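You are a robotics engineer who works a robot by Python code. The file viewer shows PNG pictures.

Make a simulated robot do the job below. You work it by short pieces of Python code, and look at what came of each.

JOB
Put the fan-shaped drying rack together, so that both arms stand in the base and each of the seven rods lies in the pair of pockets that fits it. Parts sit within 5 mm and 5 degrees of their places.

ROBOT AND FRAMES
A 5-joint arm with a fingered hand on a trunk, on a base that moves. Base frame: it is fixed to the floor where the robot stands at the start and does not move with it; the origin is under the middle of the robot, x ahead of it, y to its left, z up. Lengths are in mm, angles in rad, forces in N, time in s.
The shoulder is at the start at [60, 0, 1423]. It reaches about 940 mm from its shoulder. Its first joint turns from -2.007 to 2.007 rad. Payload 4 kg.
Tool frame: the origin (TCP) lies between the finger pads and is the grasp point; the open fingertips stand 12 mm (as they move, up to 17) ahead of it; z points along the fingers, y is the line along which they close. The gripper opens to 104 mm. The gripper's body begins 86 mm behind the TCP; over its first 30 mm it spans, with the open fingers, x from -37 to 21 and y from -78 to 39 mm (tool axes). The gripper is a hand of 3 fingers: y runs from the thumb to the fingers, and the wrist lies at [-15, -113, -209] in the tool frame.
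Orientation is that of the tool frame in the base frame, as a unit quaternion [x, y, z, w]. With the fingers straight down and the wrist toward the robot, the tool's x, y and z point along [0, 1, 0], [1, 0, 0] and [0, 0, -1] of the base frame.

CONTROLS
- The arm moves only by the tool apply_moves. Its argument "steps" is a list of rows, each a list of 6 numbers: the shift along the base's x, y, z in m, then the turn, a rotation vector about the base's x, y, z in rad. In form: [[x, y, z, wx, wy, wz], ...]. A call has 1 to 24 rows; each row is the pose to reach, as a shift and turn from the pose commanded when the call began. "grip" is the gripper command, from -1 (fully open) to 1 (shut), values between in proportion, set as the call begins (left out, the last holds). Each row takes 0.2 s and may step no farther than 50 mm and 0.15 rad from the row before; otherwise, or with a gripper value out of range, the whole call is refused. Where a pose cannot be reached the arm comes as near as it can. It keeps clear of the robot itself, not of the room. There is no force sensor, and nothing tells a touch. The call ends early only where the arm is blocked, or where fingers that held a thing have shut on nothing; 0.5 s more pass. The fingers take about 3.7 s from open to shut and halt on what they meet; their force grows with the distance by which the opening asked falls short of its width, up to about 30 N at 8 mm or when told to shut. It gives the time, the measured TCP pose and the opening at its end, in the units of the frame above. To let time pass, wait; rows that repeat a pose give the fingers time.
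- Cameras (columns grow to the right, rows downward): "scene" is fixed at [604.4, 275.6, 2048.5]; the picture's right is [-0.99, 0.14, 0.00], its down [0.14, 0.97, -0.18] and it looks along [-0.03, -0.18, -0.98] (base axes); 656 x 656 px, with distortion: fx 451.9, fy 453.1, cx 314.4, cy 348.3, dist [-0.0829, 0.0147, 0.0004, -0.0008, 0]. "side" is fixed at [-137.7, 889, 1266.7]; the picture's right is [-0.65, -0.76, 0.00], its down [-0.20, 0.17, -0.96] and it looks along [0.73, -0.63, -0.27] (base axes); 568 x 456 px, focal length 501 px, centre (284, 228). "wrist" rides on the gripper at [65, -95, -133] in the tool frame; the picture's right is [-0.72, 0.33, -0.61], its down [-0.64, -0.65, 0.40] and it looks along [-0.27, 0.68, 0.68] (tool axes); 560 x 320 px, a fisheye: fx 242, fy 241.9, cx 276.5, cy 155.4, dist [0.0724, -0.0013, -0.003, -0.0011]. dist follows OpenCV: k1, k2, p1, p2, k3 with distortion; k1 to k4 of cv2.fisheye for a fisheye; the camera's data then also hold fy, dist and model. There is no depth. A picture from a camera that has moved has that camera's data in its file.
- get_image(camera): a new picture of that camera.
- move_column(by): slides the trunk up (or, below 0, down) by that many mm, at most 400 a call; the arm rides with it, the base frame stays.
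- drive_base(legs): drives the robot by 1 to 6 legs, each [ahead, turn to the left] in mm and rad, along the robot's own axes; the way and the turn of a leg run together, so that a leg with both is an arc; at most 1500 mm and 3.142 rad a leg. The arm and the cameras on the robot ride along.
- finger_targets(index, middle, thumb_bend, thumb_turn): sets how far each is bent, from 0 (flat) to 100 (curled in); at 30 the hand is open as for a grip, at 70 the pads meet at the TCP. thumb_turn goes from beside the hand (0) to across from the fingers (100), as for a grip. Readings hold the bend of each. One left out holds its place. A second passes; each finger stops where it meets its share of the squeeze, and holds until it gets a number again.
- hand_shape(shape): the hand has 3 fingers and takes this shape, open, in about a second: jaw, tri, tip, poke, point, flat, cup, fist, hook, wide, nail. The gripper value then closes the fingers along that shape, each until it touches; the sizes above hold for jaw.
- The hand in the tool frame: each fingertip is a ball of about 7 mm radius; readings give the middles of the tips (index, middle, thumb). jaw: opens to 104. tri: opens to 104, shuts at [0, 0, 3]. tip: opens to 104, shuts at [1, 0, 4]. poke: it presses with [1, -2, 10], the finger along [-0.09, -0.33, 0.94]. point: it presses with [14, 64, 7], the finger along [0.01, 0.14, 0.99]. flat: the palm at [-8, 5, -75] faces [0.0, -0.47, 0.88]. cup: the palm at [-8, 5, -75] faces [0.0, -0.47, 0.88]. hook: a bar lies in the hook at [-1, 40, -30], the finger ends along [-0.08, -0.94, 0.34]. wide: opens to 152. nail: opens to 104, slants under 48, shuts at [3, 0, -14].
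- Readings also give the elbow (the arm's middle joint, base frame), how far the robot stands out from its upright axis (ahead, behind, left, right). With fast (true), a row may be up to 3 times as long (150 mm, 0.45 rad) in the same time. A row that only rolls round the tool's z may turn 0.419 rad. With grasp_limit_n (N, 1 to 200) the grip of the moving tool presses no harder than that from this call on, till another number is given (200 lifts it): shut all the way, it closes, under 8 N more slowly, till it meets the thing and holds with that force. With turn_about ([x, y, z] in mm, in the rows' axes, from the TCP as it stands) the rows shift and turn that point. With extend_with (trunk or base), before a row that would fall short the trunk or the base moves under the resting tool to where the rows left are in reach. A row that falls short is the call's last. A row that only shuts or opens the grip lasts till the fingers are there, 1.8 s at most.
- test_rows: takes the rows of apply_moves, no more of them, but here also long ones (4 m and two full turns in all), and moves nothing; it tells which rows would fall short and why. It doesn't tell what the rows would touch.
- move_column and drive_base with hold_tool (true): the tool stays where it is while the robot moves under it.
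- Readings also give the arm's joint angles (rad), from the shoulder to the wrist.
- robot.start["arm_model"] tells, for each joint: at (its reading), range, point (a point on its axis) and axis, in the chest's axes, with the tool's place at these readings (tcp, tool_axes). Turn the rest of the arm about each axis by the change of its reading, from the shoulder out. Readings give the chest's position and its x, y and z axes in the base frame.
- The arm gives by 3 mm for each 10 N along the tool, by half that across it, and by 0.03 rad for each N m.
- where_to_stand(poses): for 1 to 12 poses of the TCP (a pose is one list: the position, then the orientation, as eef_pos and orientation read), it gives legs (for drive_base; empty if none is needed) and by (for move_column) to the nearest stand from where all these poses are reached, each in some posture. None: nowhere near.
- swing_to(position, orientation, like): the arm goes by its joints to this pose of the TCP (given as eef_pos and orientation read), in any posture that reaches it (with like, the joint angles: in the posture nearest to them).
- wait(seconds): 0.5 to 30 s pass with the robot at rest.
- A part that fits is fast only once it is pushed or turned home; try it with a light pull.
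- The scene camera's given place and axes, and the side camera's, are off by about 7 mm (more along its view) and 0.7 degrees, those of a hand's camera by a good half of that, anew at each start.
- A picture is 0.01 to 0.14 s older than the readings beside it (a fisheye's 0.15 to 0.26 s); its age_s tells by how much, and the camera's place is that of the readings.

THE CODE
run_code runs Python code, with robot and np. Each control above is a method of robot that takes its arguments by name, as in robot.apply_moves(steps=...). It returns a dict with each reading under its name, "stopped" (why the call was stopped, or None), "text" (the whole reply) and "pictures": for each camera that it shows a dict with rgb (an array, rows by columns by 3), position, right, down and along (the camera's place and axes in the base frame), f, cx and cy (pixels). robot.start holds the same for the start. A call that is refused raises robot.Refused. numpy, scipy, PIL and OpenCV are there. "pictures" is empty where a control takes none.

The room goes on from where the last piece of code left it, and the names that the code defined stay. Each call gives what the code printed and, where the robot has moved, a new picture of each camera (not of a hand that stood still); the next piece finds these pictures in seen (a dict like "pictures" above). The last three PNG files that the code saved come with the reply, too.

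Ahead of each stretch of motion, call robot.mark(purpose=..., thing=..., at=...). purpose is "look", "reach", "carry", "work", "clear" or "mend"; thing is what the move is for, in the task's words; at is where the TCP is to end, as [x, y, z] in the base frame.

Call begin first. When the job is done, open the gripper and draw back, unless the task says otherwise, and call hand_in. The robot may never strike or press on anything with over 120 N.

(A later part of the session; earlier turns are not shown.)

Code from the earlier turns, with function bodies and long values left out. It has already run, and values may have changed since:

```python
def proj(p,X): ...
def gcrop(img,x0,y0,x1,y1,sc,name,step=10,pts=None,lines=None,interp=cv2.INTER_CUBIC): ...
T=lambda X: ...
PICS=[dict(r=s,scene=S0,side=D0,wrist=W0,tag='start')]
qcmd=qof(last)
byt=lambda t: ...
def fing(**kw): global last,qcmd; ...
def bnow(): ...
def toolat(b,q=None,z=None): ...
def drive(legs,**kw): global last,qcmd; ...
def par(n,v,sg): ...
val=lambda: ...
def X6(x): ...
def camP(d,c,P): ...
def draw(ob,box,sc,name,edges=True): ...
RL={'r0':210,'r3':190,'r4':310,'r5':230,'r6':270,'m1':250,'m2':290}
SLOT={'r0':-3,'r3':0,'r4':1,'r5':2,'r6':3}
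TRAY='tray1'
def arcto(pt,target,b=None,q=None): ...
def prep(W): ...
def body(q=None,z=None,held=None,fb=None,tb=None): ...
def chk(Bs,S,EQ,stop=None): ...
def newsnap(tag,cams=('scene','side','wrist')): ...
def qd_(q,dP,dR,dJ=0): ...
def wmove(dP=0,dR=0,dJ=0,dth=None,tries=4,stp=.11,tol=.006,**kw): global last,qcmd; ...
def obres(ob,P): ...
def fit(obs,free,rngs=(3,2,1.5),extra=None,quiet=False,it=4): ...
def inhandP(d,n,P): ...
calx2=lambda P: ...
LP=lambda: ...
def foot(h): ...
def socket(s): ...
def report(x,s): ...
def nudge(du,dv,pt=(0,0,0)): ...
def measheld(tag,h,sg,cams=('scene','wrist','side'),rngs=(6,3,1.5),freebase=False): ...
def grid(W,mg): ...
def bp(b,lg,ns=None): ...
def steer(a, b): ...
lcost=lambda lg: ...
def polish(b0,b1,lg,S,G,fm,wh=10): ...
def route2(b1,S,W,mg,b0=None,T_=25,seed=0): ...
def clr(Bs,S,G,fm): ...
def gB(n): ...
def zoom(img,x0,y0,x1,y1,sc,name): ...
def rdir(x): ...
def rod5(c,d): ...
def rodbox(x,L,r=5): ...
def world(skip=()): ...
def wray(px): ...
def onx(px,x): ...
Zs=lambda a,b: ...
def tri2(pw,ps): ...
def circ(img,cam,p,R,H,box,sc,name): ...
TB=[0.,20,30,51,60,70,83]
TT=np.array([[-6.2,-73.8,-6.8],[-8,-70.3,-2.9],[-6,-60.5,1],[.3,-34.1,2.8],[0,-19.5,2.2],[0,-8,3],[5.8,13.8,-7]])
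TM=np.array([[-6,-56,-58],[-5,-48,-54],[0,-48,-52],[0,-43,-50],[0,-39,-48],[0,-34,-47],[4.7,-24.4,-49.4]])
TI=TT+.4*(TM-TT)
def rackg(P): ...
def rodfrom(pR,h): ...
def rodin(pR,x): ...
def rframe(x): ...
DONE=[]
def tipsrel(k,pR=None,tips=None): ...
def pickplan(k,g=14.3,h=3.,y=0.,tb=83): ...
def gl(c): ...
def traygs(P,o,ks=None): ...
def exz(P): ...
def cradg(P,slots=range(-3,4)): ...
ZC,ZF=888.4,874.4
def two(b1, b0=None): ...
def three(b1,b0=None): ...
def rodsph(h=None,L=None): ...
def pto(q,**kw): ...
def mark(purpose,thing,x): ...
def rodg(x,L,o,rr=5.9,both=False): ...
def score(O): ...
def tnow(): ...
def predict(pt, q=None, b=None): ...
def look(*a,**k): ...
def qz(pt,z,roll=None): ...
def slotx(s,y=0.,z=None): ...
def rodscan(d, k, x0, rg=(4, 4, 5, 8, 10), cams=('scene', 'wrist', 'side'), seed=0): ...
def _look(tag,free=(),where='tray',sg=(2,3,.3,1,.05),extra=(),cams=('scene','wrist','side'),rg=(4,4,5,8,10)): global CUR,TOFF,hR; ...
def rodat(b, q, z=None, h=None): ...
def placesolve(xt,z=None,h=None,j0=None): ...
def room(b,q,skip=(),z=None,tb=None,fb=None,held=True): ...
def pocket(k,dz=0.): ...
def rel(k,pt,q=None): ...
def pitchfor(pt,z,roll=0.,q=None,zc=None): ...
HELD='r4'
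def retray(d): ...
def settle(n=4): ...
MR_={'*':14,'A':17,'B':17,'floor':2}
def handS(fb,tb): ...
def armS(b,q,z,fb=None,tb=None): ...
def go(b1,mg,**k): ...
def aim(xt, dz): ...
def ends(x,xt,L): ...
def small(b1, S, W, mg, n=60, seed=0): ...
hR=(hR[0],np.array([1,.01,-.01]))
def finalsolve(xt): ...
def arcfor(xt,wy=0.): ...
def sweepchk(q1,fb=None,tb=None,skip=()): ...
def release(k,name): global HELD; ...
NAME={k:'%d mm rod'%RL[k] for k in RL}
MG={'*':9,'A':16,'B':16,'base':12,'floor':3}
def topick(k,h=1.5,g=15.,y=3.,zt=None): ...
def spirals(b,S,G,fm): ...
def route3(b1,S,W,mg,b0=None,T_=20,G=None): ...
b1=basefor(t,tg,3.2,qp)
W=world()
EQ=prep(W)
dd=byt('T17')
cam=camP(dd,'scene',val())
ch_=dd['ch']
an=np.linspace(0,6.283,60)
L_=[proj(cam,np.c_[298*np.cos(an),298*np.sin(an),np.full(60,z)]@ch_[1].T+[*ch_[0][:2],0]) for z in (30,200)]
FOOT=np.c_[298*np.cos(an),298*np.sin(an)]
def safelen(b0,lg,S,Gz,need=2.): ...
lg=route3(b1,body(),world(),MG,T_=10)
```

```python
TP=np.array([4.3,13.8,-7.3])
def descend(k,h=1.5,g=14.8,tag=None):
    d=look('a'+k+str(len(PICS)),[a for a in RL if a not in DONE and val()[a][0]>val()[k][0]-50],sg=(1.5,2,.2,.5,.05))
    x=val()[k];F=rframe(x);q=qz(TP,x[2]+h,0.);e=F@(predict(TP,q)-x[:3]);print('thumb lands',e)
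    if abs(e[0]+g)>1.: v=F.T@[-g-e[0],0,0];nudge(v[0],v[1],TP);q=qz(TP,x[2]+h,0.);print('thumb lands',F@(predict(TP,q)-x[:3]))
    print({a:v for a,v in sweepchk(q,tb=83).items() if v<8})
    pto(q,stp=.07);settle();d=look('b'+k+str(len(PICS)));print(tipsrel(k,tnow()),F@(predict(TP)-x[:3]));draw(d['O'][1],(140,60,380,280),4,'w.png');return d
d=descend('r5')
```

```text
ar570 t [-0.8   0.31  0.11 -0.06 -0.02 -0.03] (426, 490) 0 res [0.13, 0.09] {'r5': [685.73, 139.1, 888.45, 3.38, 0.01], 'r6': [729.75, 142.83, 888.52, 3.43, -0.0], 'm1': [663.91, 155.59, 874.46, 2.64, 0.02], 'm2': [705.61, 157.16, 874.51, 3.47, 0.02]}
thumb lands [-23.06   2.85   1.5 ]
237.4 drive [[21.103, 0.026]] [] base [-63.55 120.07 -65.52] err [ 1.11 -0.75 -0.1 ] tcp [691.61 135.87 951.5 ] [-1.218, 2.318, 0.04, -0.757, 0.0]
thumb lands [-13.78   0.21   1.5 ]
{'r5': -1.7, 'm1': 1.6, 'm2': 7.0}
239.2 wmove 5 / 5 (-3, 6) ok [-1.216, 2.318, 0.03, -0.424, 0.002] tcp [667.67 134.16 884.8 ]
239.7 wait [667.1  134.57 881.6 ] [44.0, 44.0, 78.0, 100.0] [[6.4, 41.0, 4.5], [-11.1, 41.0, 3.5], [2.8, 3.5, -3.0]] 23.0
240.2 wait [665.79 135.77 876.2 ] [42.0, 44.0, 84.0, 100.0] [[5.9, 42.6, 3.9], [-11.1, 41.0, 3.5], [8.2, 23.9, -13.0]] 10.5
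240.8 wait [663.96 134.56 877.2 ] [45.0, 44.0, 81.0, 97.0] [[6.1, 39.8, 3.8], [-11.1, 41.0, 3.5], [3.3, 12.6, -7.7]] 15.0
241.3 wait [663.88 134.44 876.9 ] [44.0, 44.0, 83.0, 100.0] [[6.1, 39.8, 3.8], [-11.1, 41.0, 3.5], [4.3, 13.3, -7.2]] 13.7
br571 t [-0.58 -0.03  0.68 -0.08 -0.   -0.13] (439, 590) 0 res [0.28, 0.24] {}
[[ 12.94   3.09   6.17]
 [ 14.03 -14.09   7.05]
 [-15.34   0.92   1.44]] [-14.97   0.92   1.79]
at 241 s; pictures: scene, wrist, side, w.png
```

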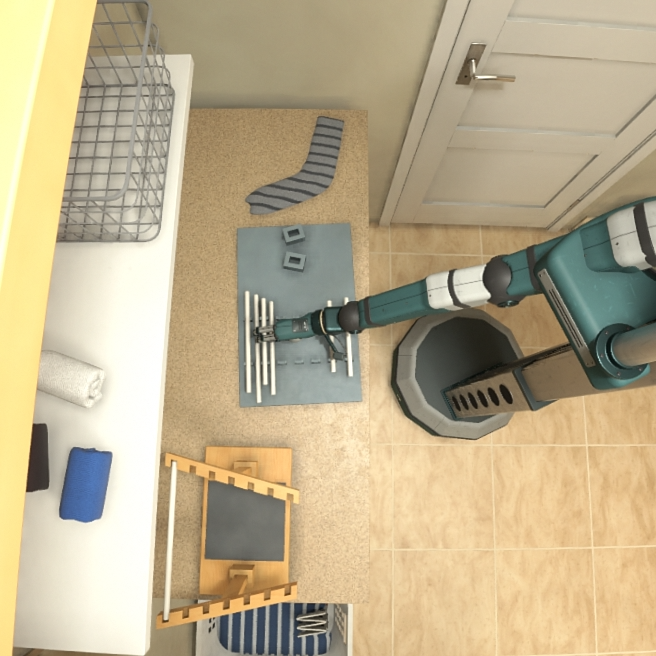

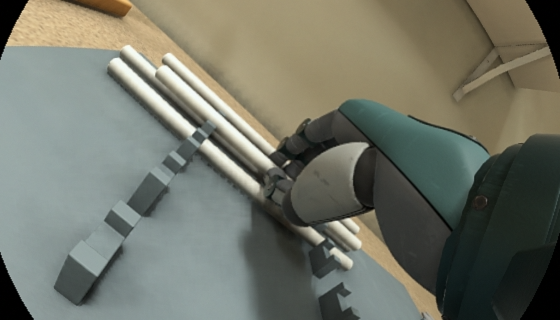

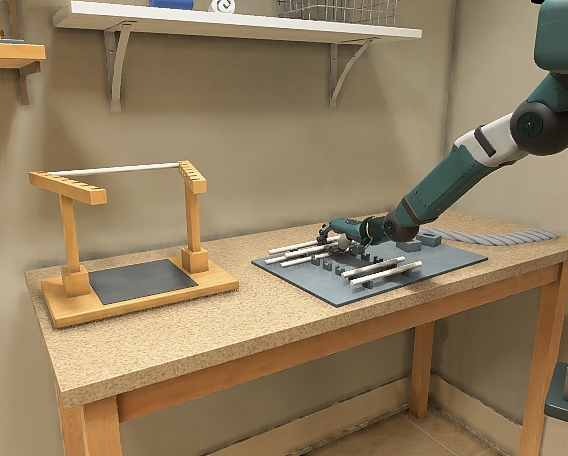

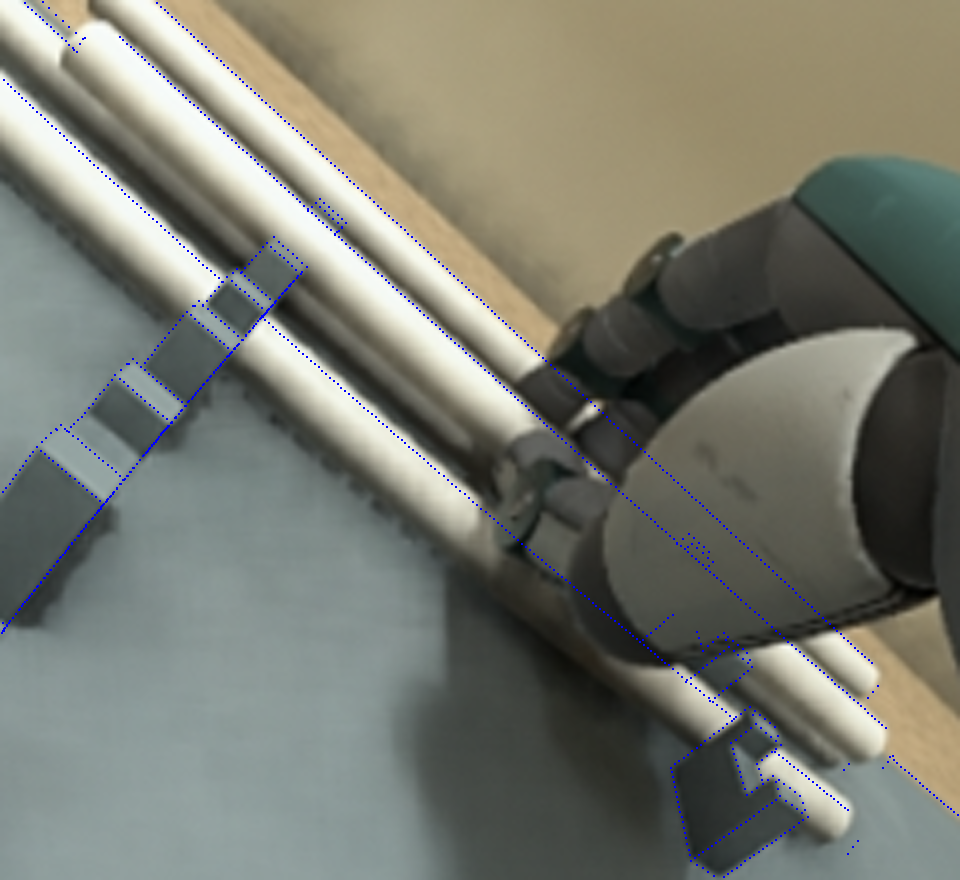

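```python
settle();retray(newsnap('x1'))
def trayrel():
    P=val();p,R=X6(P[TRAY]);print({k:[*(R.T@(P[k][:3]-p))[:2].round(1).tolist(),round(P[k][3]-P[TRAY][5],1)] for k in RL if k not in DONE and k!=HELD})
d=look('x2',['m1','m2','r5','r6'],sg=(3,3,.2,1.5,.05));trayrel();print(tipsrel('r5',tnow()));draw(d['O'][0],(232,275,375,412),6,'s.png')
```

```text
241.8 wait [663.98 134.46 876.9 ] [44.0, 44.0, 83.0, 100.0] [[6.1, 39.8, 3.8], [-11.1, 41.0, 3.5], [4.4, 15.0, -7.2]] 13.6
242.3 wait [663.98 134.46 876.9 ] [44.0, 44.0, 83.0, 100.0] [[6.1, 39.8, 3.8], [-11.1, 41.0, 3.5], [4.4, 15.0, -7.2]] 13.6
tray moved [0.83 0.27 0.02]
x2 t [ 0.03  0.3   1.15 -0.03 -0.06 -0.08] (427, 646) 0 res [0.13, 0.19] {'m1': [666.94, 155.77, 874.55, 3.06, 0.02], 'm2': [706.11, 157.46, 874.72, 3.55, 0.05], 'r5': [687.13, 141.89, 888.47, 3.41, 0.02], 'r6': [730.1, 143.13, 888.58, 3.34, 0.02]}
{'r0': [-132.7, -0.6, np.float64(-0.1)], 'r3': [-88.3, -3.7, np.float64(0.4)], 'r5': [88.5, 0.7, np.float64(-0.1)], 'r6': [131.5, -0.7, np.float64(-0.2)], 'm1': [69.3, 15.8, np.float64(-0.5)], 'm2': [108.5, 15.1, np.float64(0.0)]}
[[ 11.61   0.65   6.36]
 [ 12.71 -16.54   7.23]
 [-15.22  -1.42   2.51]]
at 242 s; pictures: scene, wrist, side, s.png
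```

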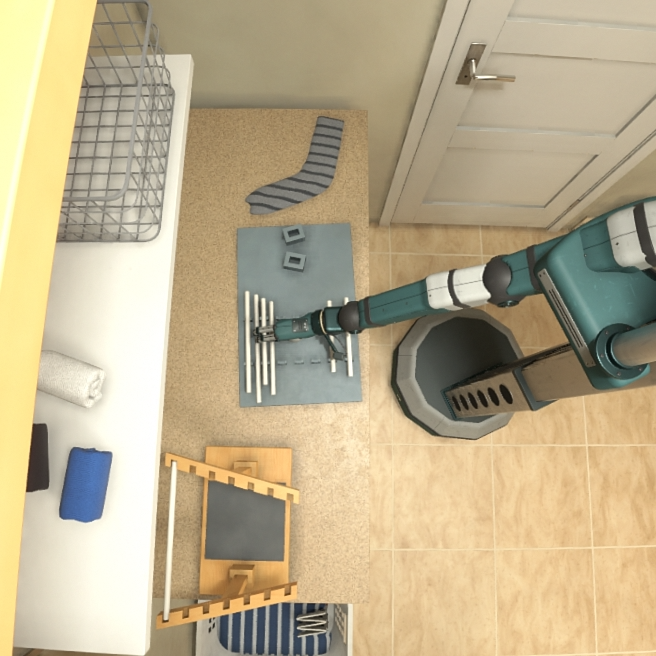

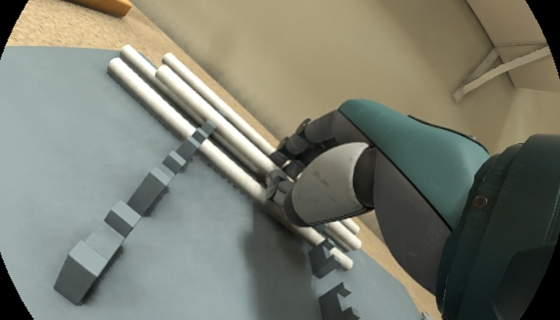

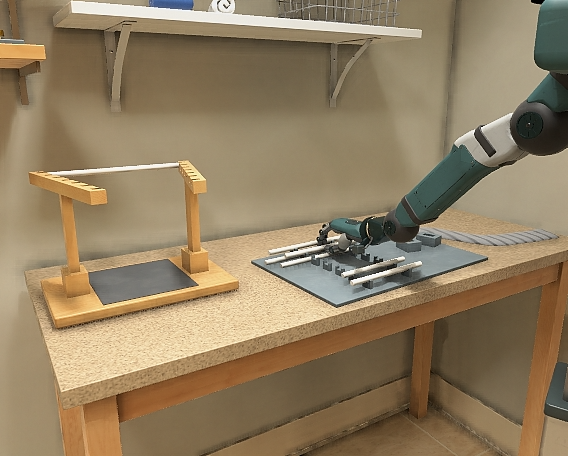

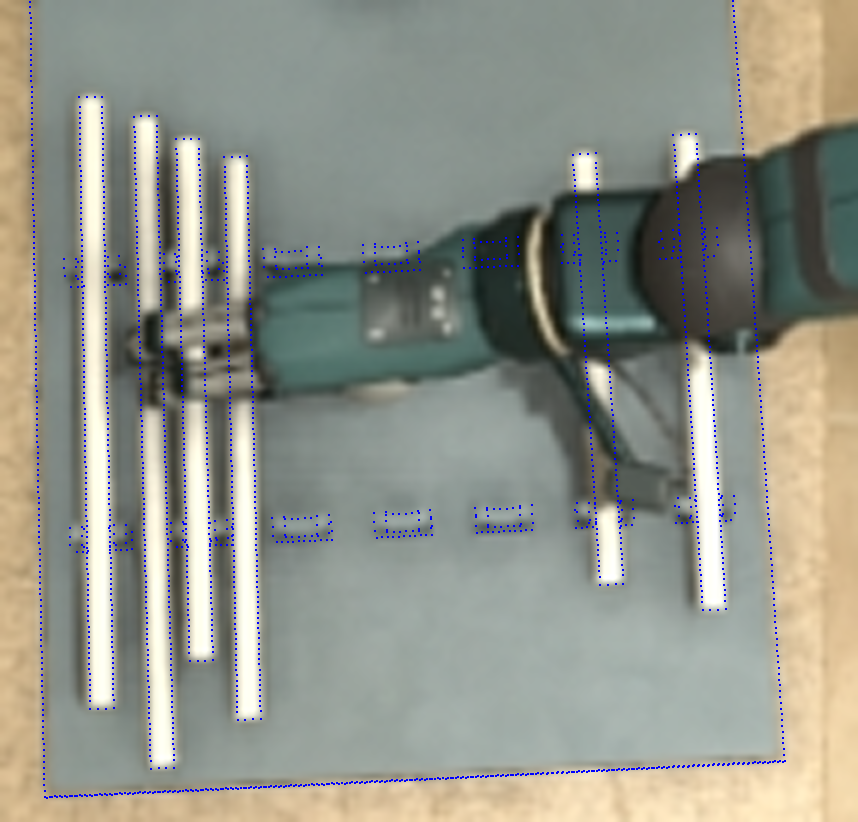

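```python
def grasp(k,dest,fb=52,up=34):
    global HELD,hR
    fing(index=fb,middle=fb);HELD=k;hR=rodin(toolat(bnow()),val()[k]-[1.5,0,0,0,0]);z=val()[k][2]
    mark('carry',NAME[k],dest);pto(pitchfor(hR[0],ZC+up,qcmd[4]),stp=.07);settle();retray(newsnap('x%d'%len(PICS),('scene',)))
    d=look('g'+k+str(len(PICS)));print(tipsrel(k,tnow()));draw(d['O'][1],(60,20,400,280),3,'w.png');return d
xt=slotx(.5,2);xt[:3]+=rframe(xt)[0]*-1.5
d=grasp('r5',xt,up=28)
b1,q1=placesolve(xt+[0,0,14,0,0]);print(b1,room(b1,q1,tb=82))
```

```text
243.4 fing {'index': 52, 'middle': 52} None [52.0, 53.0, 81.0, 100.0] [[5.0, 30.8, 3.8], [-11.2, 30.6, 4.8], [3.8, 12.2, -7.3]] 6.1
244.3 wmove 2 / 2 (-4, 6) ok [-1.218, 2.321, 0.031, -0.538, -0.002] tcp [677.06 134.99 901.7 ]
244.8 wait [677.36 135.04 901.4 ] [51.0, 52.0, 80.0, 100.0] [[4.6, 32.1, 4.2], [-10.7, 30.7, 3.8], [4.0, 12.5, -6.3]] 7.1
245.3 wait [677.18 134.91 901.4 ] [52.0, 52.0, 80.0, 100.0] [[5.5, 31.2, 3.3], [-10.2, 30.5, 3.6], [3.8, 12.0, -6.6]] 6.9
245.8 wait [677.18 134.91 901.4 ] [52.0, 52.0, 80.0, 100.0] [[5.5, 31.2, 3.3], [-10.2, 30.5, 3.6], [4.0, 11.9, -8.2]] 6.9
246.3 wait [677.18 134.91 901.4 ] [52.0, 52.0, 80.0, 100.0] [[5.5, 31.2, 3.3], [-10.2, 30.5, 3.6], [4.0, 11.9, -8.2]] 6.9
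tray moved [-0.84 -0.18  0.02]
gr575 t [ 0.01  0.39  0.69 -0.01 -0.06 -0.05] (520, 675) 72 res [0.15, 0.19] {'r5': [694.65, 142.56, 914.2, 1.3, 0.49]}
 in hand [ 5.89 22.02  2.28] [2.65 1.41] [[5.5, 31.2, 3.3], [-10.2, 30.5, 3.6], [4.0, 11.9, -8.2]]
[[  7.79   0.06   4.97]
 [  8.25 -15.64   4.46]
 [-14.34  -2.61   1.82]]
[-129.95   89.13  -63.29] {'table': 15.9, 'tray': 11.6, 'crad': 1.3, 'r0': 31.5, 'r3': 24.8, 'm1': 27.3}
at 246 s; pictures: scene, wrist, side, w.png
```

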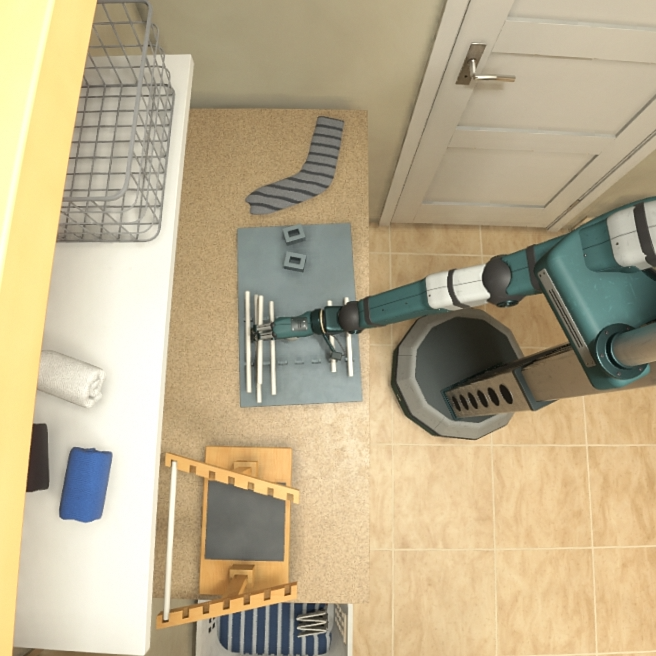

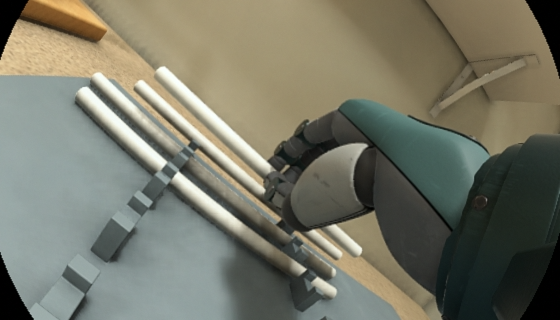

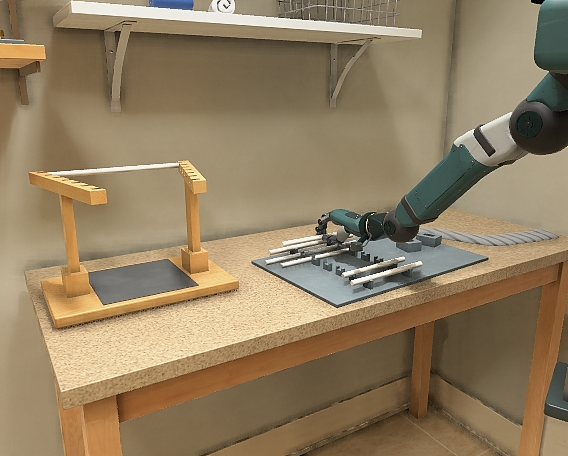

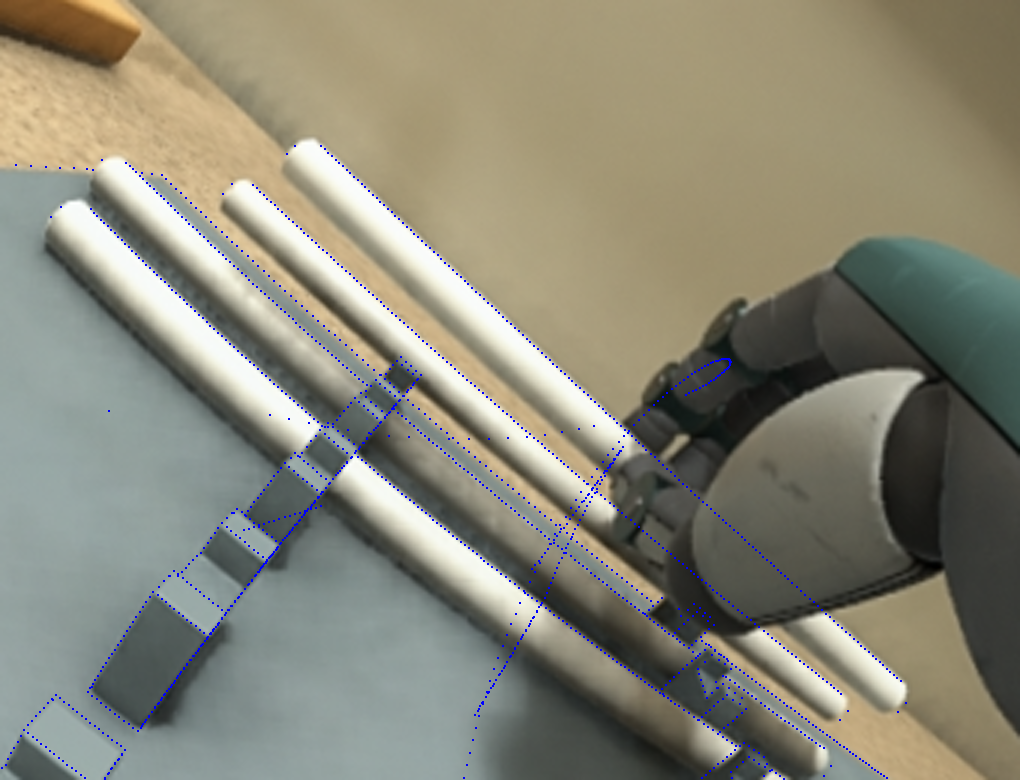

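```python
xt=slotx(.5,2);xe=xt.copy();xe[:3]+=rframe(xt)[0]*3.3+[0,0,14]
b1,q1=placesolve(xe);go(b1,{**MG,'*':8})
q,e=aim(xt,14);e=rframe(xt)@e[:3];print(e)
if abs(e[0]-3.3)>1: v=rframe(xt)[0]*(3.3-e[0]);nudge(v[0],v[1],hR[0])
pto(aim(xt,23)[0]);settle()
d=look('k1');print(aim(xt,14)[1],rframe(xt)@aim(xt,14)[1][:3],rframe(xt)@aim(xt,2)[1][:3],sweepchk(aim(xt,2)[0]))
```

```text
route 891 [[96.23, -0.5], [177.46, 0.4], [-256.82, 0.14]] 0
 path {'crad': 13.1, 'stands': 9.6, 'r6': 18.6, 'm1': 21.6}
267.9 drive [[96.228, -0.5], [177.455, 0.399], [-256.821, 0.14]] [] base [-125.77   91.08  -63.34] err [ 0.21  2.09 -0.08] tcp [614.91 132.06 901.9 ] [-1.218, 2.318, 0.044, -0.543, -0.002]
[ 3.13  1.05 14.  ]
268.5 wmove 1 / 1 (-4, 6) ok [-1.218, 2.321, 0.037, -0.478, -0.003] tcp [608.98 131.79 887.4 ]
269.0 wait [608.98 131.79 887.4 ] [52.0, 52.0, 80.0, 100.0] [[5.5, 31.2, 3.3], [-10.2, 30.5, 3.6], [4.0, 11.9, -8.2]] 6.9
k1 t [-0.12  0.43  0.5  -0.01 -0.07  0.01] (340, 503) 67 res [0.16, 0.22] {'r5': [626.97, 139.81, 899.62, 3.76, 0.11]}
 in hand [ 5.46 22.12  2.4 ] [2.43 1.32] [[5.5, 31.2, 3.3], [-10.2, 30.5, 3.6], [4.0, 11.9, -8.2]]
[ 2.37  0.39 14.    0.18  0.  ] [ 2.39  0.24 14.  ] [-3.54 -0.    2.  ] {'table': 3.8, 'tray': -0.5, 'crad': -0.7, 'r0': 27.8, 'r3': 19.2, 'm1': 25.1, 'm2': 57.8}
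at 269 s; pictures: scene, wrist, side
```

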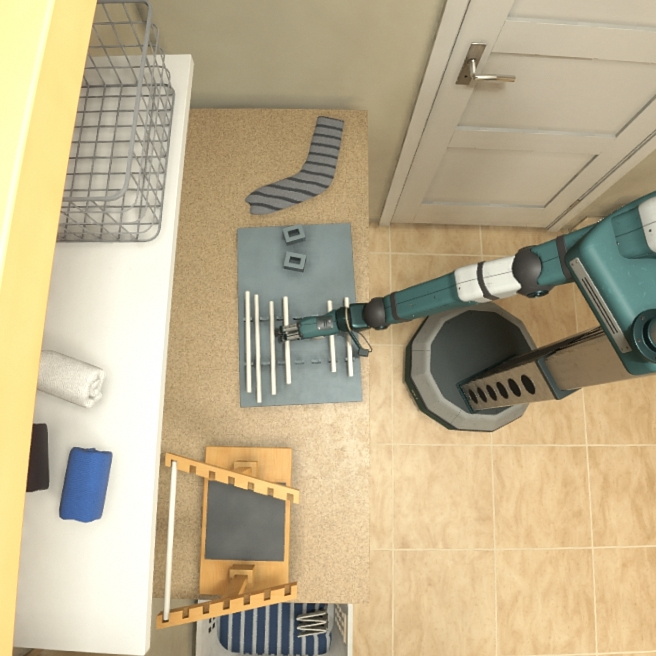

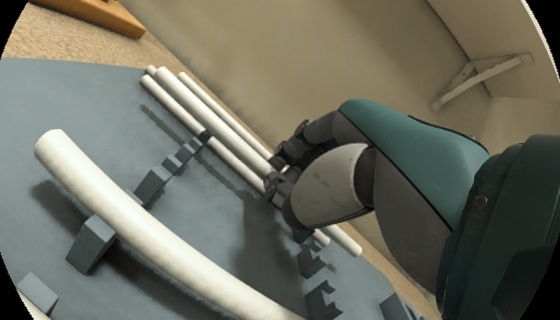

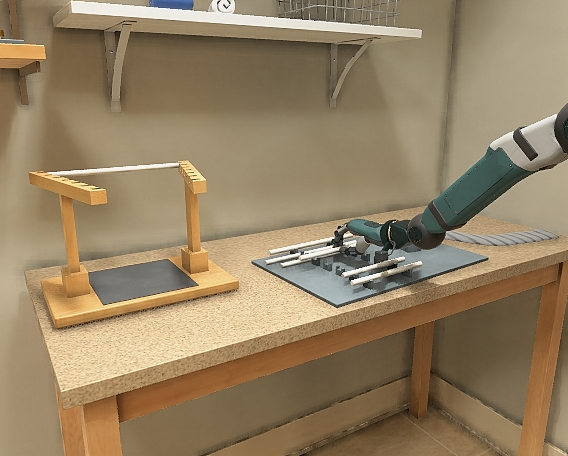

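```python
pto(aim(xt,3.5)[0],stp=.06);print(rodat(bnow(),qcmd)-xt)
mark('clear',NAME['r5'],T(last['eef_pos'])+[0,0,40])
fing(index=43,middle=43);HELD=None;par('r5',xt,[2,3,.3,1,.05]);SLOT.pop('r5');settle()
d=look('k2',['r5','m1'],sg=(4,3,.2,1.5,.05));trayrel();print(tipsrel('r5',tnow()));draw(d['O'][1],(60,20,400,280),3,'w.png')
```

```text
269.8 wmove 2 / 2 (-3, 7) ok [-1.218, 2.321, 0.035, -0.375, -0.003] tcp [597.93 129.97 867.9 ]
[-3.8  -0.67  1.74  0.19 -0.17]
270.9 fing {'index': 43, 'middle': 43} None [43.0, 43.0, 83.0, 100.0] [[6.1, 43.1, 4.1], [-10.3, 43.9, 3.7], [3.4, 13.9, -8.0]] 15.5
271.4 wait [598.24 129.92 868.1 ] [43.0, 43.0, 83.0, 100.0] [[5.9, 42.1, 3.2], [-11.2, 42.1, 3.7], [3.7, 13.8, -7.3]] 15.5
271.9 wait [598.24 129.92 868.1 ] [43.0, 43.0, 83.0, 100.0] [[5.9, 42.1, 3.2], [-11.2, 42.1, 3.7], [3.7, 13.8, -7.3]] 15.5
k2 t [ 0.11  1.03  0.8  -0.05 -0.09  0.01] (493, 639) 0 res [0.15, 0.2] {'r5': [620.56, 139.14, 874.49, 4.75, -0.0], 'm1': [665.8, 155.93, 874.56, 3.17, 0.01]}
{'r0': [-132.7, -0.6, np.float64(-0.1)], 'r3': [-88.3, -3.7, np.float64(0.4)], 'r5': [22.8, 2.2, np.float64(1.2)], 'r6': [131.5, -0.7, np.float64(-0.2)], 'm1': [69.0, 16.2, np.float64(-0.4)], 'm2': [108.5, 15.1, np.float64(0.0)]}
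[[ 13.82   0.96  11.33]
 [ 14.6  -16.12  10.96]
 [-15.89  -2.18   6.53]]
at 272 s; pictures: scene, wrist, side, w.png
```

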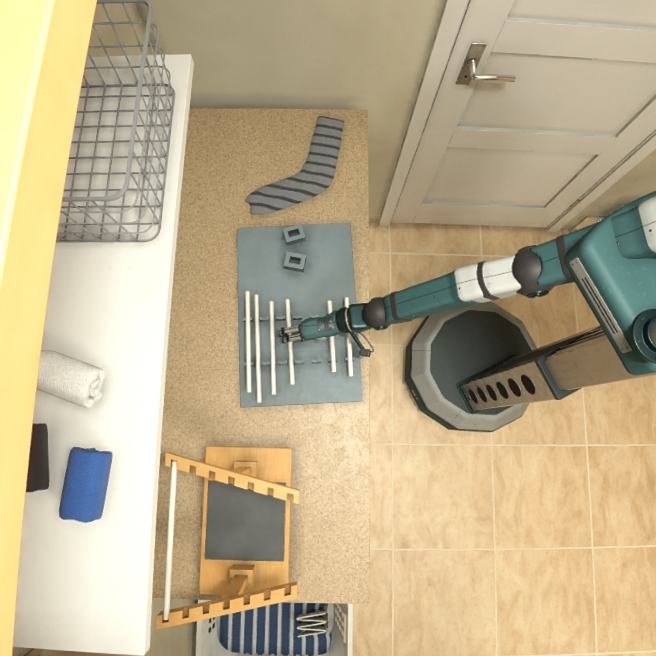

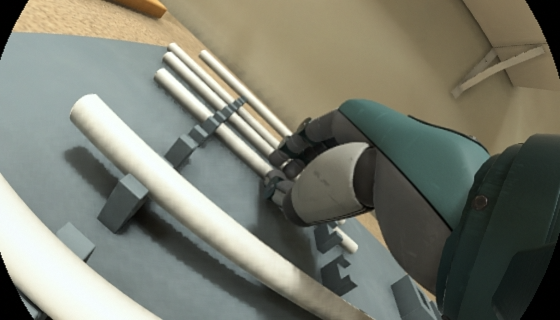

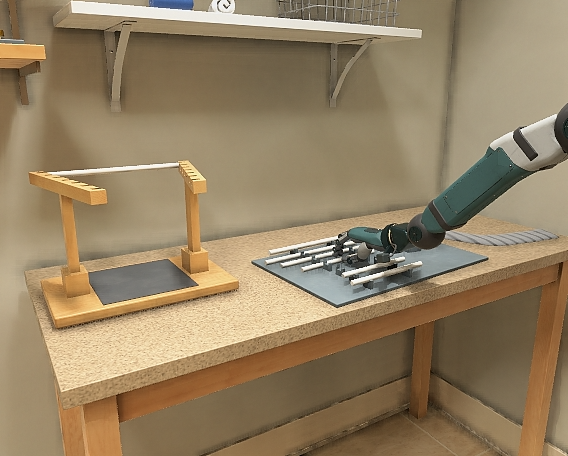

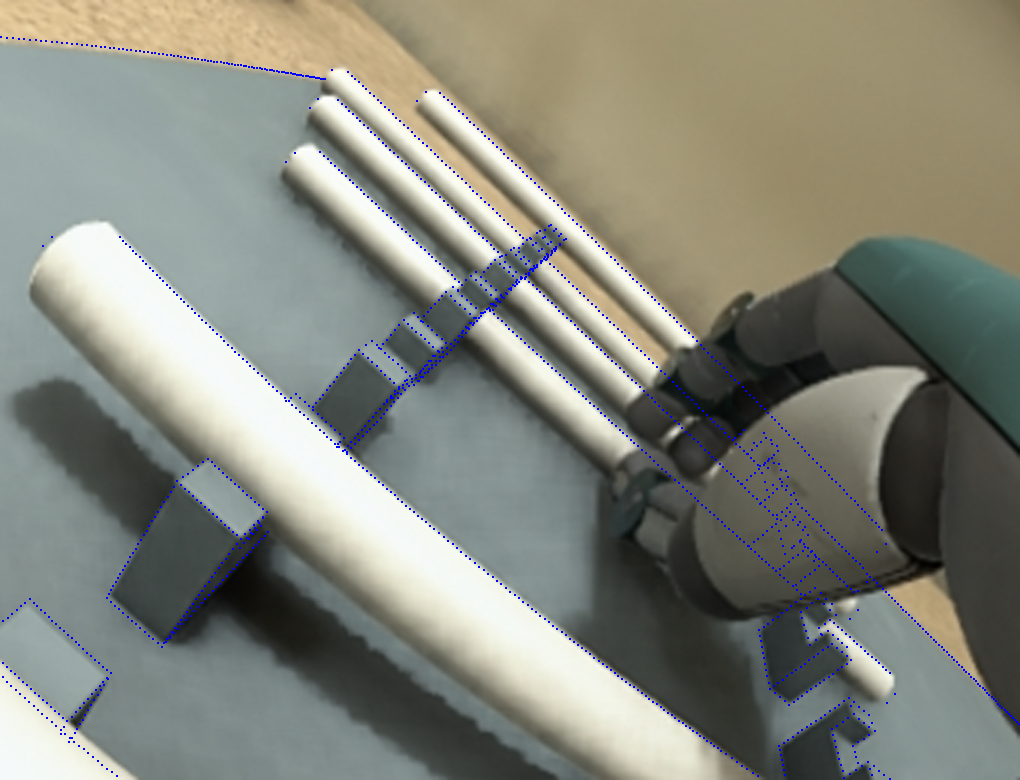

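```python
mark('work',NAME['r5'],T(last['eef_pos'])+[-7,0,-4])
pto(qz(TP,ZF+3.5));print(tipsrel('r5'))
e=tipsrel('r5');gap=min(e[i,0]+1-np.sqrt(max(0,12.8**2-(e[i,2]+.7)**2)) for i in (0,1));print(gap)
v=rframe(val()['r5'])[0]*-(gap+4.);nudge(v[0],v[1],TP);settle();retray(newsnap('x',('scene',)))
par('r5',slotx(.5,2)-[3,0,0,0,0],[2,3,.3,1,.05])
d=look('k3',['r5'],sg=(4,3,.2,1.5,.05));trayrel();print(tipsrel('r5',tnow()));draw(d['O'][1],(60,20,400,280),3,'w.png');draw(d['O'][0],(232,275,375,412),6,'s.png')
```

```text
272.4 wmove 1 / 1 (-7, 6) ok [-1.218, 2.313, 0.052, -0.374, -0.003] tcp [596.38 130.12 866.3 ]
[[ 12.45   0.61   7.21]
 [ 13.22 -16.47   6.82]
 [-17.31  -2.51   2.72]]
3.394273000954172
273.8 drive [[-18.823, -0.024]] [] base [-132.77  106.54  -64.69] err [ 1.38 -1.13  0.04] tcp [588.29 129.4  865.  ] [-1.218, 2.314, 0.051, -0.375, -0.003]
274.3 wait [588.11 129.87 865.2 ] [43.0, 43.0, 83.0, 100.0] [[5.9, 42.1, 3.2], [-11.2, 42.1, 3.7], [3.7, 13.8, -7.3]] 15.5
274.8 wait [588.11 129.87 865.2 ] [43.0, 43.0, 83.0, 100.0] [[5.9, 42.1, 3.2], [-11.2, 42.1, 3.7], [3.7, 13.8, -7.3]] 15.5
tray moved [ 0.01 -0.02 -0.04]
k3 t [-0.47  0.62  0.67 -0.01 -0.06 -0.02] (498, 696) 0 res [0.14, 0.23] {'r5': [616.14, 139.29, 874.53, 4.53, 0.0]}
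{'r0': [-132.7, -0.6, np.float64(-0.1)], 'r3': [-88.3, -3.7, np.float64(0.4)], 'r5': [18.4, 2.7, np.float64(1.0)], 'r6': [131.5, -0.7, np.float64(-0.2)], 'm1': [69.0, 16.2, np.float64(-0.4)], 'm2': [108.5, 15.1, np.float64(0.0)]}
[[  9.32  -0.37   8.15]
 [  9.74 -17.47   7.78]
 [-20.5   -2.9    3.63]]
at 275 s; pictures: scene, wrist, side, w.png, s.png
```

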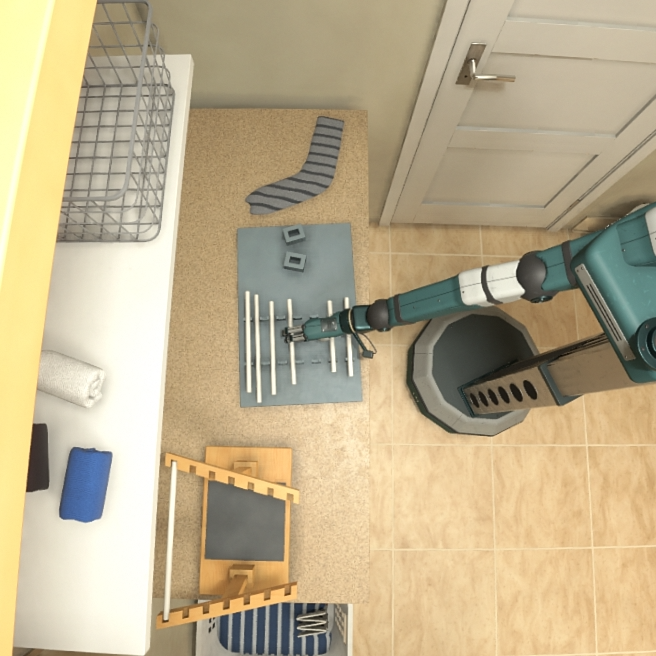

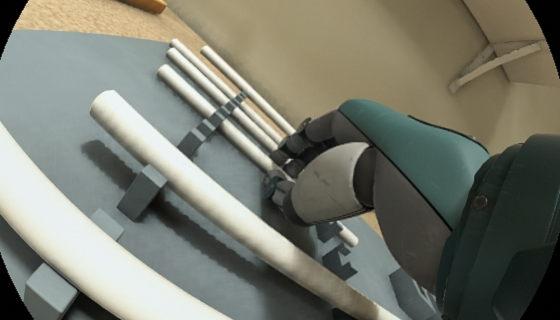

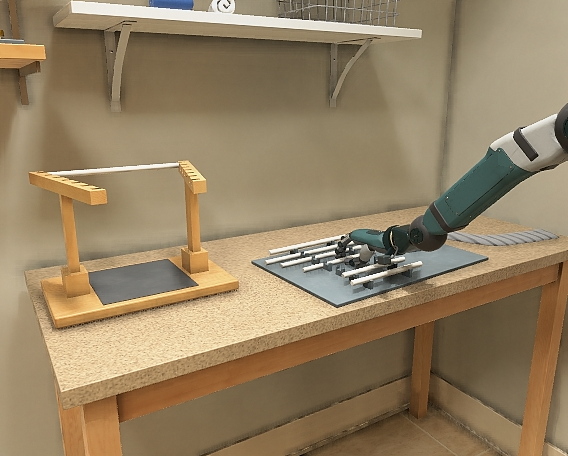

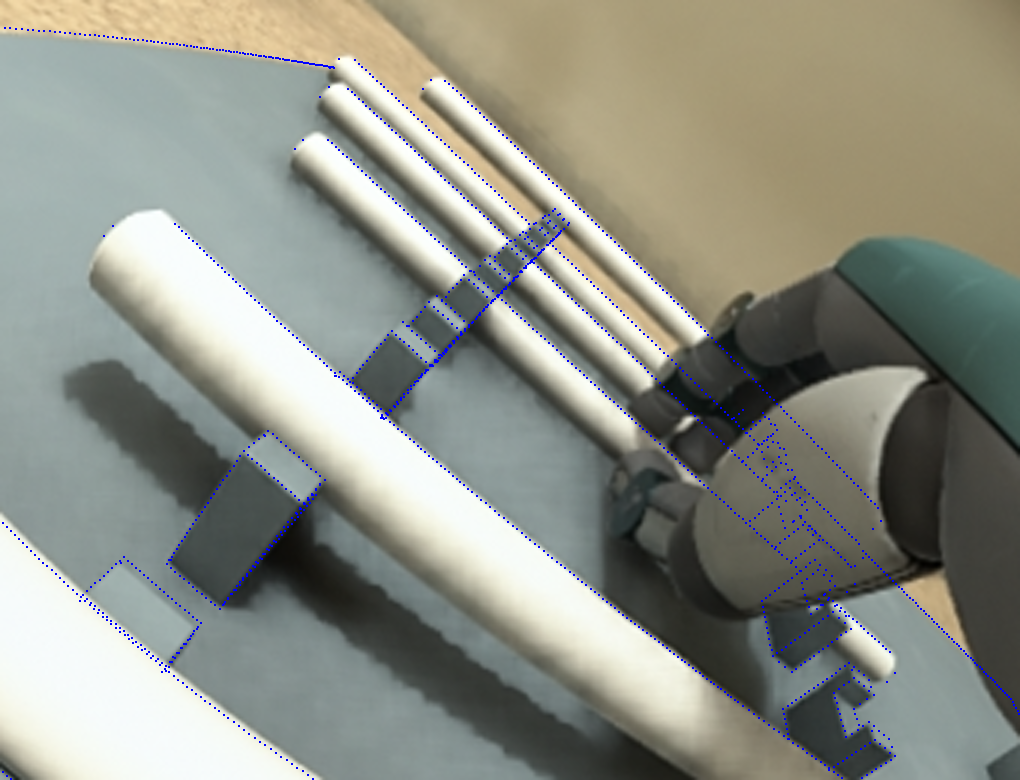

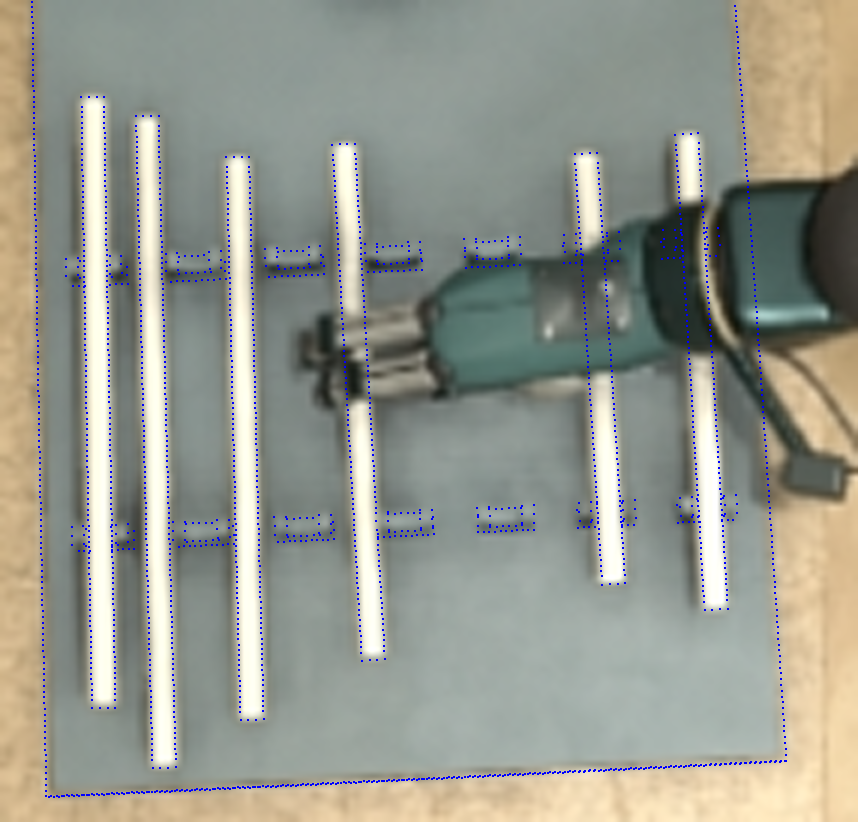

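```python
mark('work',NAME['m1'],val()['m1'][:3]+[-15,0,0])
pto(qz(TP,ZF+21))
fing(index=48,middle=48,thumb_bend=87)
IT=np.array(last['fingertips'][0]);x=val()['m1'];F=rframe(x);q=pitchfor(IT,ZF+6.3);tg=x[:3]+F.T@[14.5,-5,0]
lg=arcto(IT,tg,q=q);c=chk(bp(bnow(),lg),body(tb=83),prep(world()));print(lg,c)
b_=bp(bnow(),lg)[-1];print(tipsrel('m1',toolat(b_,q)),room(b_,q,tb=83))
```

```text
275.4 wmove 1 / 1 (-6, 8) ok [-1.218, 2.313, 0.054, -0.456, 0.0] tcp [597.27 131.48 880.2 ]
276.3 fing {'index': 48, 'middle': 48, 'thumb_bend': 87} None [48.0, 48.0, 88.0, 94.0] [[6.4, 35.6, 4.0], [-9.5, 36.3, 3.8], [7.2, 22.2, -14.0]] 7.9
[[150.45499807020497, 0.19216876889836965]] {'table': 21.0, 'tray': 16.7, 'crad': 31.3, 'r0': 29.1, 'r3': 26.3, 'r5': 5.4, 'r6': 25.1, 'm1': 5.6, 'm2': 13.0}
[[ 14.5   -5.     6.15]
 [ 18.54 -20.39   6.67]
 [ -5.71  -8.79  15.17]] {'table': 7.6, 'tray': 3.3, 'crad': 32.7, 'r0': 26.4, 'r3': 27.1, 'r5': 0.4, 'r6': 29.7, 'm1': -3.4, 'm2': 8.7}
at 276 s; pictures: scene, wrist, side
```

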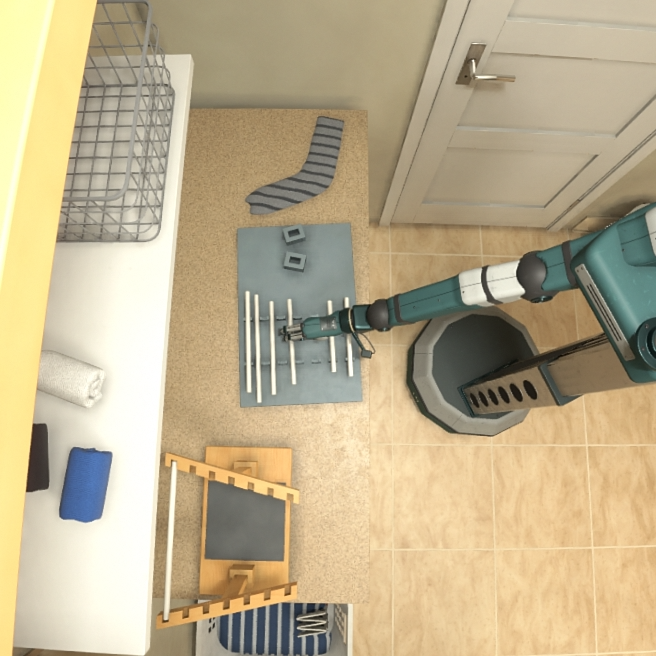

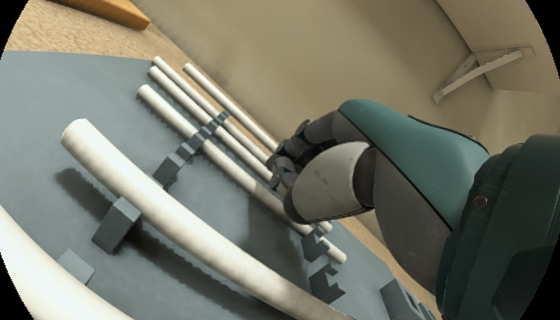

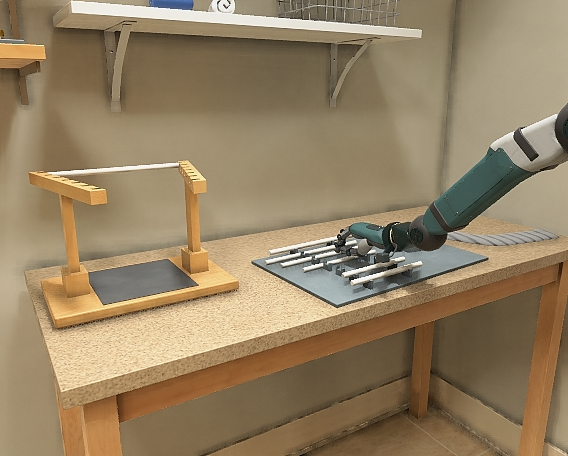

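```python
TB=TB+[88];TT=np.r_[TT,[[7.2,22.2,-14]]];TI=np.r_[TI,[[5.5,2.5,-22]]];TM=np.r_[TM,[[6,-20.5,-50]]];TT[6]=[4.3,13.8,-7.3]
r=drive(lg);assert not r['stopped']
q=pitchfor(IT,ZF+5.5);e=rel('m1',IT,q);print(e,sweepchk(q))
assert 11.5<e[0]<19
pto(q,stp=.06);e=rel('m1',IT);print(e)
gap=e[0]-np.sqrt(12.5**2-(e[2]+.5)**2);v=F[0]*-(gap+6.8);nudge(v[0],v[1],IT);settle();retray(newsnap('x',('scene',)))
par('m1',val()['m1']-[6.5,0,0,0,0],[2,3,.3,1,.05])
d=look('k4',['m1','r5'],sg=(4,3,.2,1.5,.05));trayrel();print(tipsrel('m1',tnow()));draw(d['O'][0],(232,275,375,412),6,'s.png')
```

```text
278.2 drive [[150.455, 0.192]] [] base [-57.99 -20.8  -53.48] err [-2.66  2.3   0.2 ] tcp [654.16 144.19 881.6 ] [-1.218, 2.325, 0.028, -0.442, 0.0]
[10.63  1.55  5.64] {'table': 8.6, 'tray': 4.3, 'crad': 29.6, 'r0': 26.9, 'r3': 27.4, 'r5': 2.7, 'r6': 28.3, 'm1': -1.9, 'm2': 12.6}
Traceback (most recent call last):
  File "code183", line 5, in <module>
    assert 11.5<e[0]<19
           ^^^^^^^^^^^^
AssertionError
at 278 s; pictures: scene, wrist, side
```

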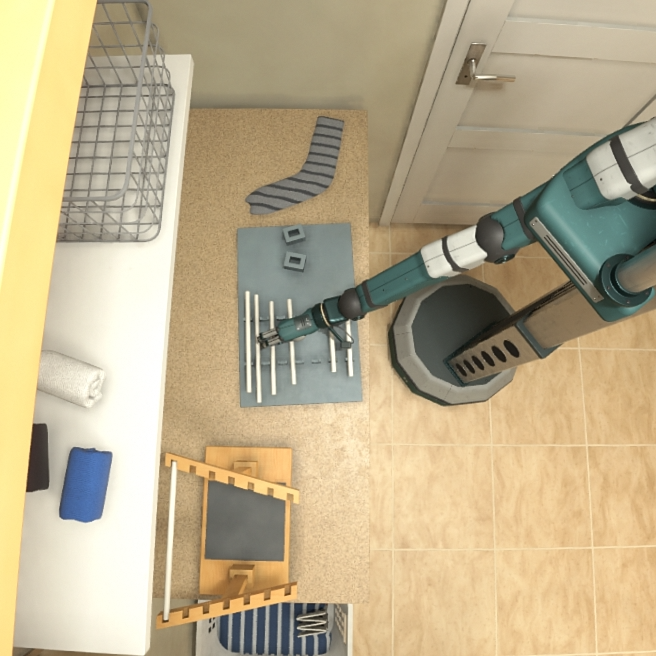

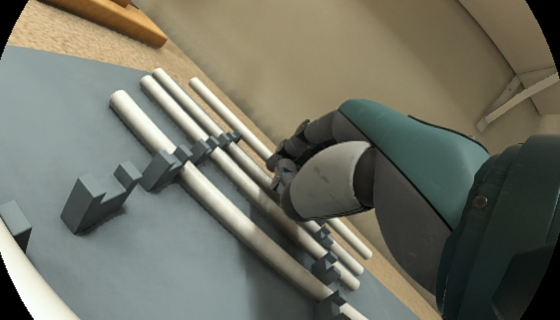

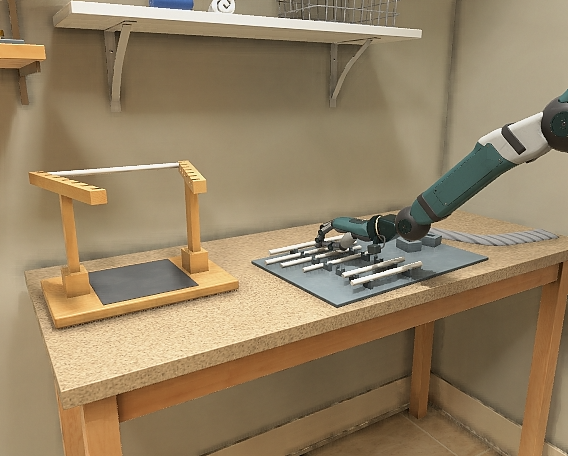

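```python
q=pitchfor(IT,ZF+7);pto(q,stp=.06);e=rel('m1',IT);print(e)
gap=e[0]-np.sqrt(12.5**2-(e[2]+.5)**2);v=F[0]*-(gap+6.8);nudge(v[0],v[1],IT);settle();retray(newsnap('x',('scene',)))
par('m1',val()['m1']-[6.5,0,0,0,0],[2,3,.3,1,.05])
d=look('k4',['m1','r5'],sg=(4,3,.2,1.5,.05));trayrel();print(tipsrel('m1',tnow()));draw(d['O'][0],(232,275,375,412),6,'s.png')
```

```text
279.1 wmove 2 / 2 (-6, 6) ok [-1.218, 2.314, 0.047, -0.387, 0.002] tcp [648.78 141.18 867.5 ]
[13.    2.01  8.57]
280.5 drive [[-28.434, -0.032]] [] base [-72.75   0.49 -55.26] err [ 1.68 -1.7   0.05] tcp [637.56 142.88 867.7 ] [-1.218, 2.318, 0.045, -0.386, 0.002]
281.0 wait [637.36 142.85 867.8 ] [48.0, 48.0, 86.0, 96.0] [[6.4, 35.6, 4.0], [-9.8, 34.4, 3.6], [5.7, 22.9, -14.0]] 8.4
tray moved [0.03 0.01 0.  ]
k4 t [-0.74  0.32  0.69  0.01 -0.07 -0.04] (504, 690) 0 res [0.15, 0.2] {'m1': [658.18, 156.28, 874.6, 3.5, 0.04], 'r5': [615.98, 138.92, 874.59, 4.38, 0.01]}
{'r0': [-132.7, -0.6, np.float64(-0.1)], 'r3': [-88.3, -3.7, np.float64(0.4)], 'r5': [18.2, 2.3, np.float64(0.9)], 'r6': [131.5, -0.7, np.float64(-0.2)], 'm1': [61.4, 17.0, np.float64(-0.0)], 'm2': [108.5, 15.1, np.float64(0.0)]}
[[  8.51   0.16   7.94]
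 [ 10.36 -15.98   7.66]
 [-10.97  -4.32  17.24]]
at 281 s; pictures: scene, wrist, side, s.png
```

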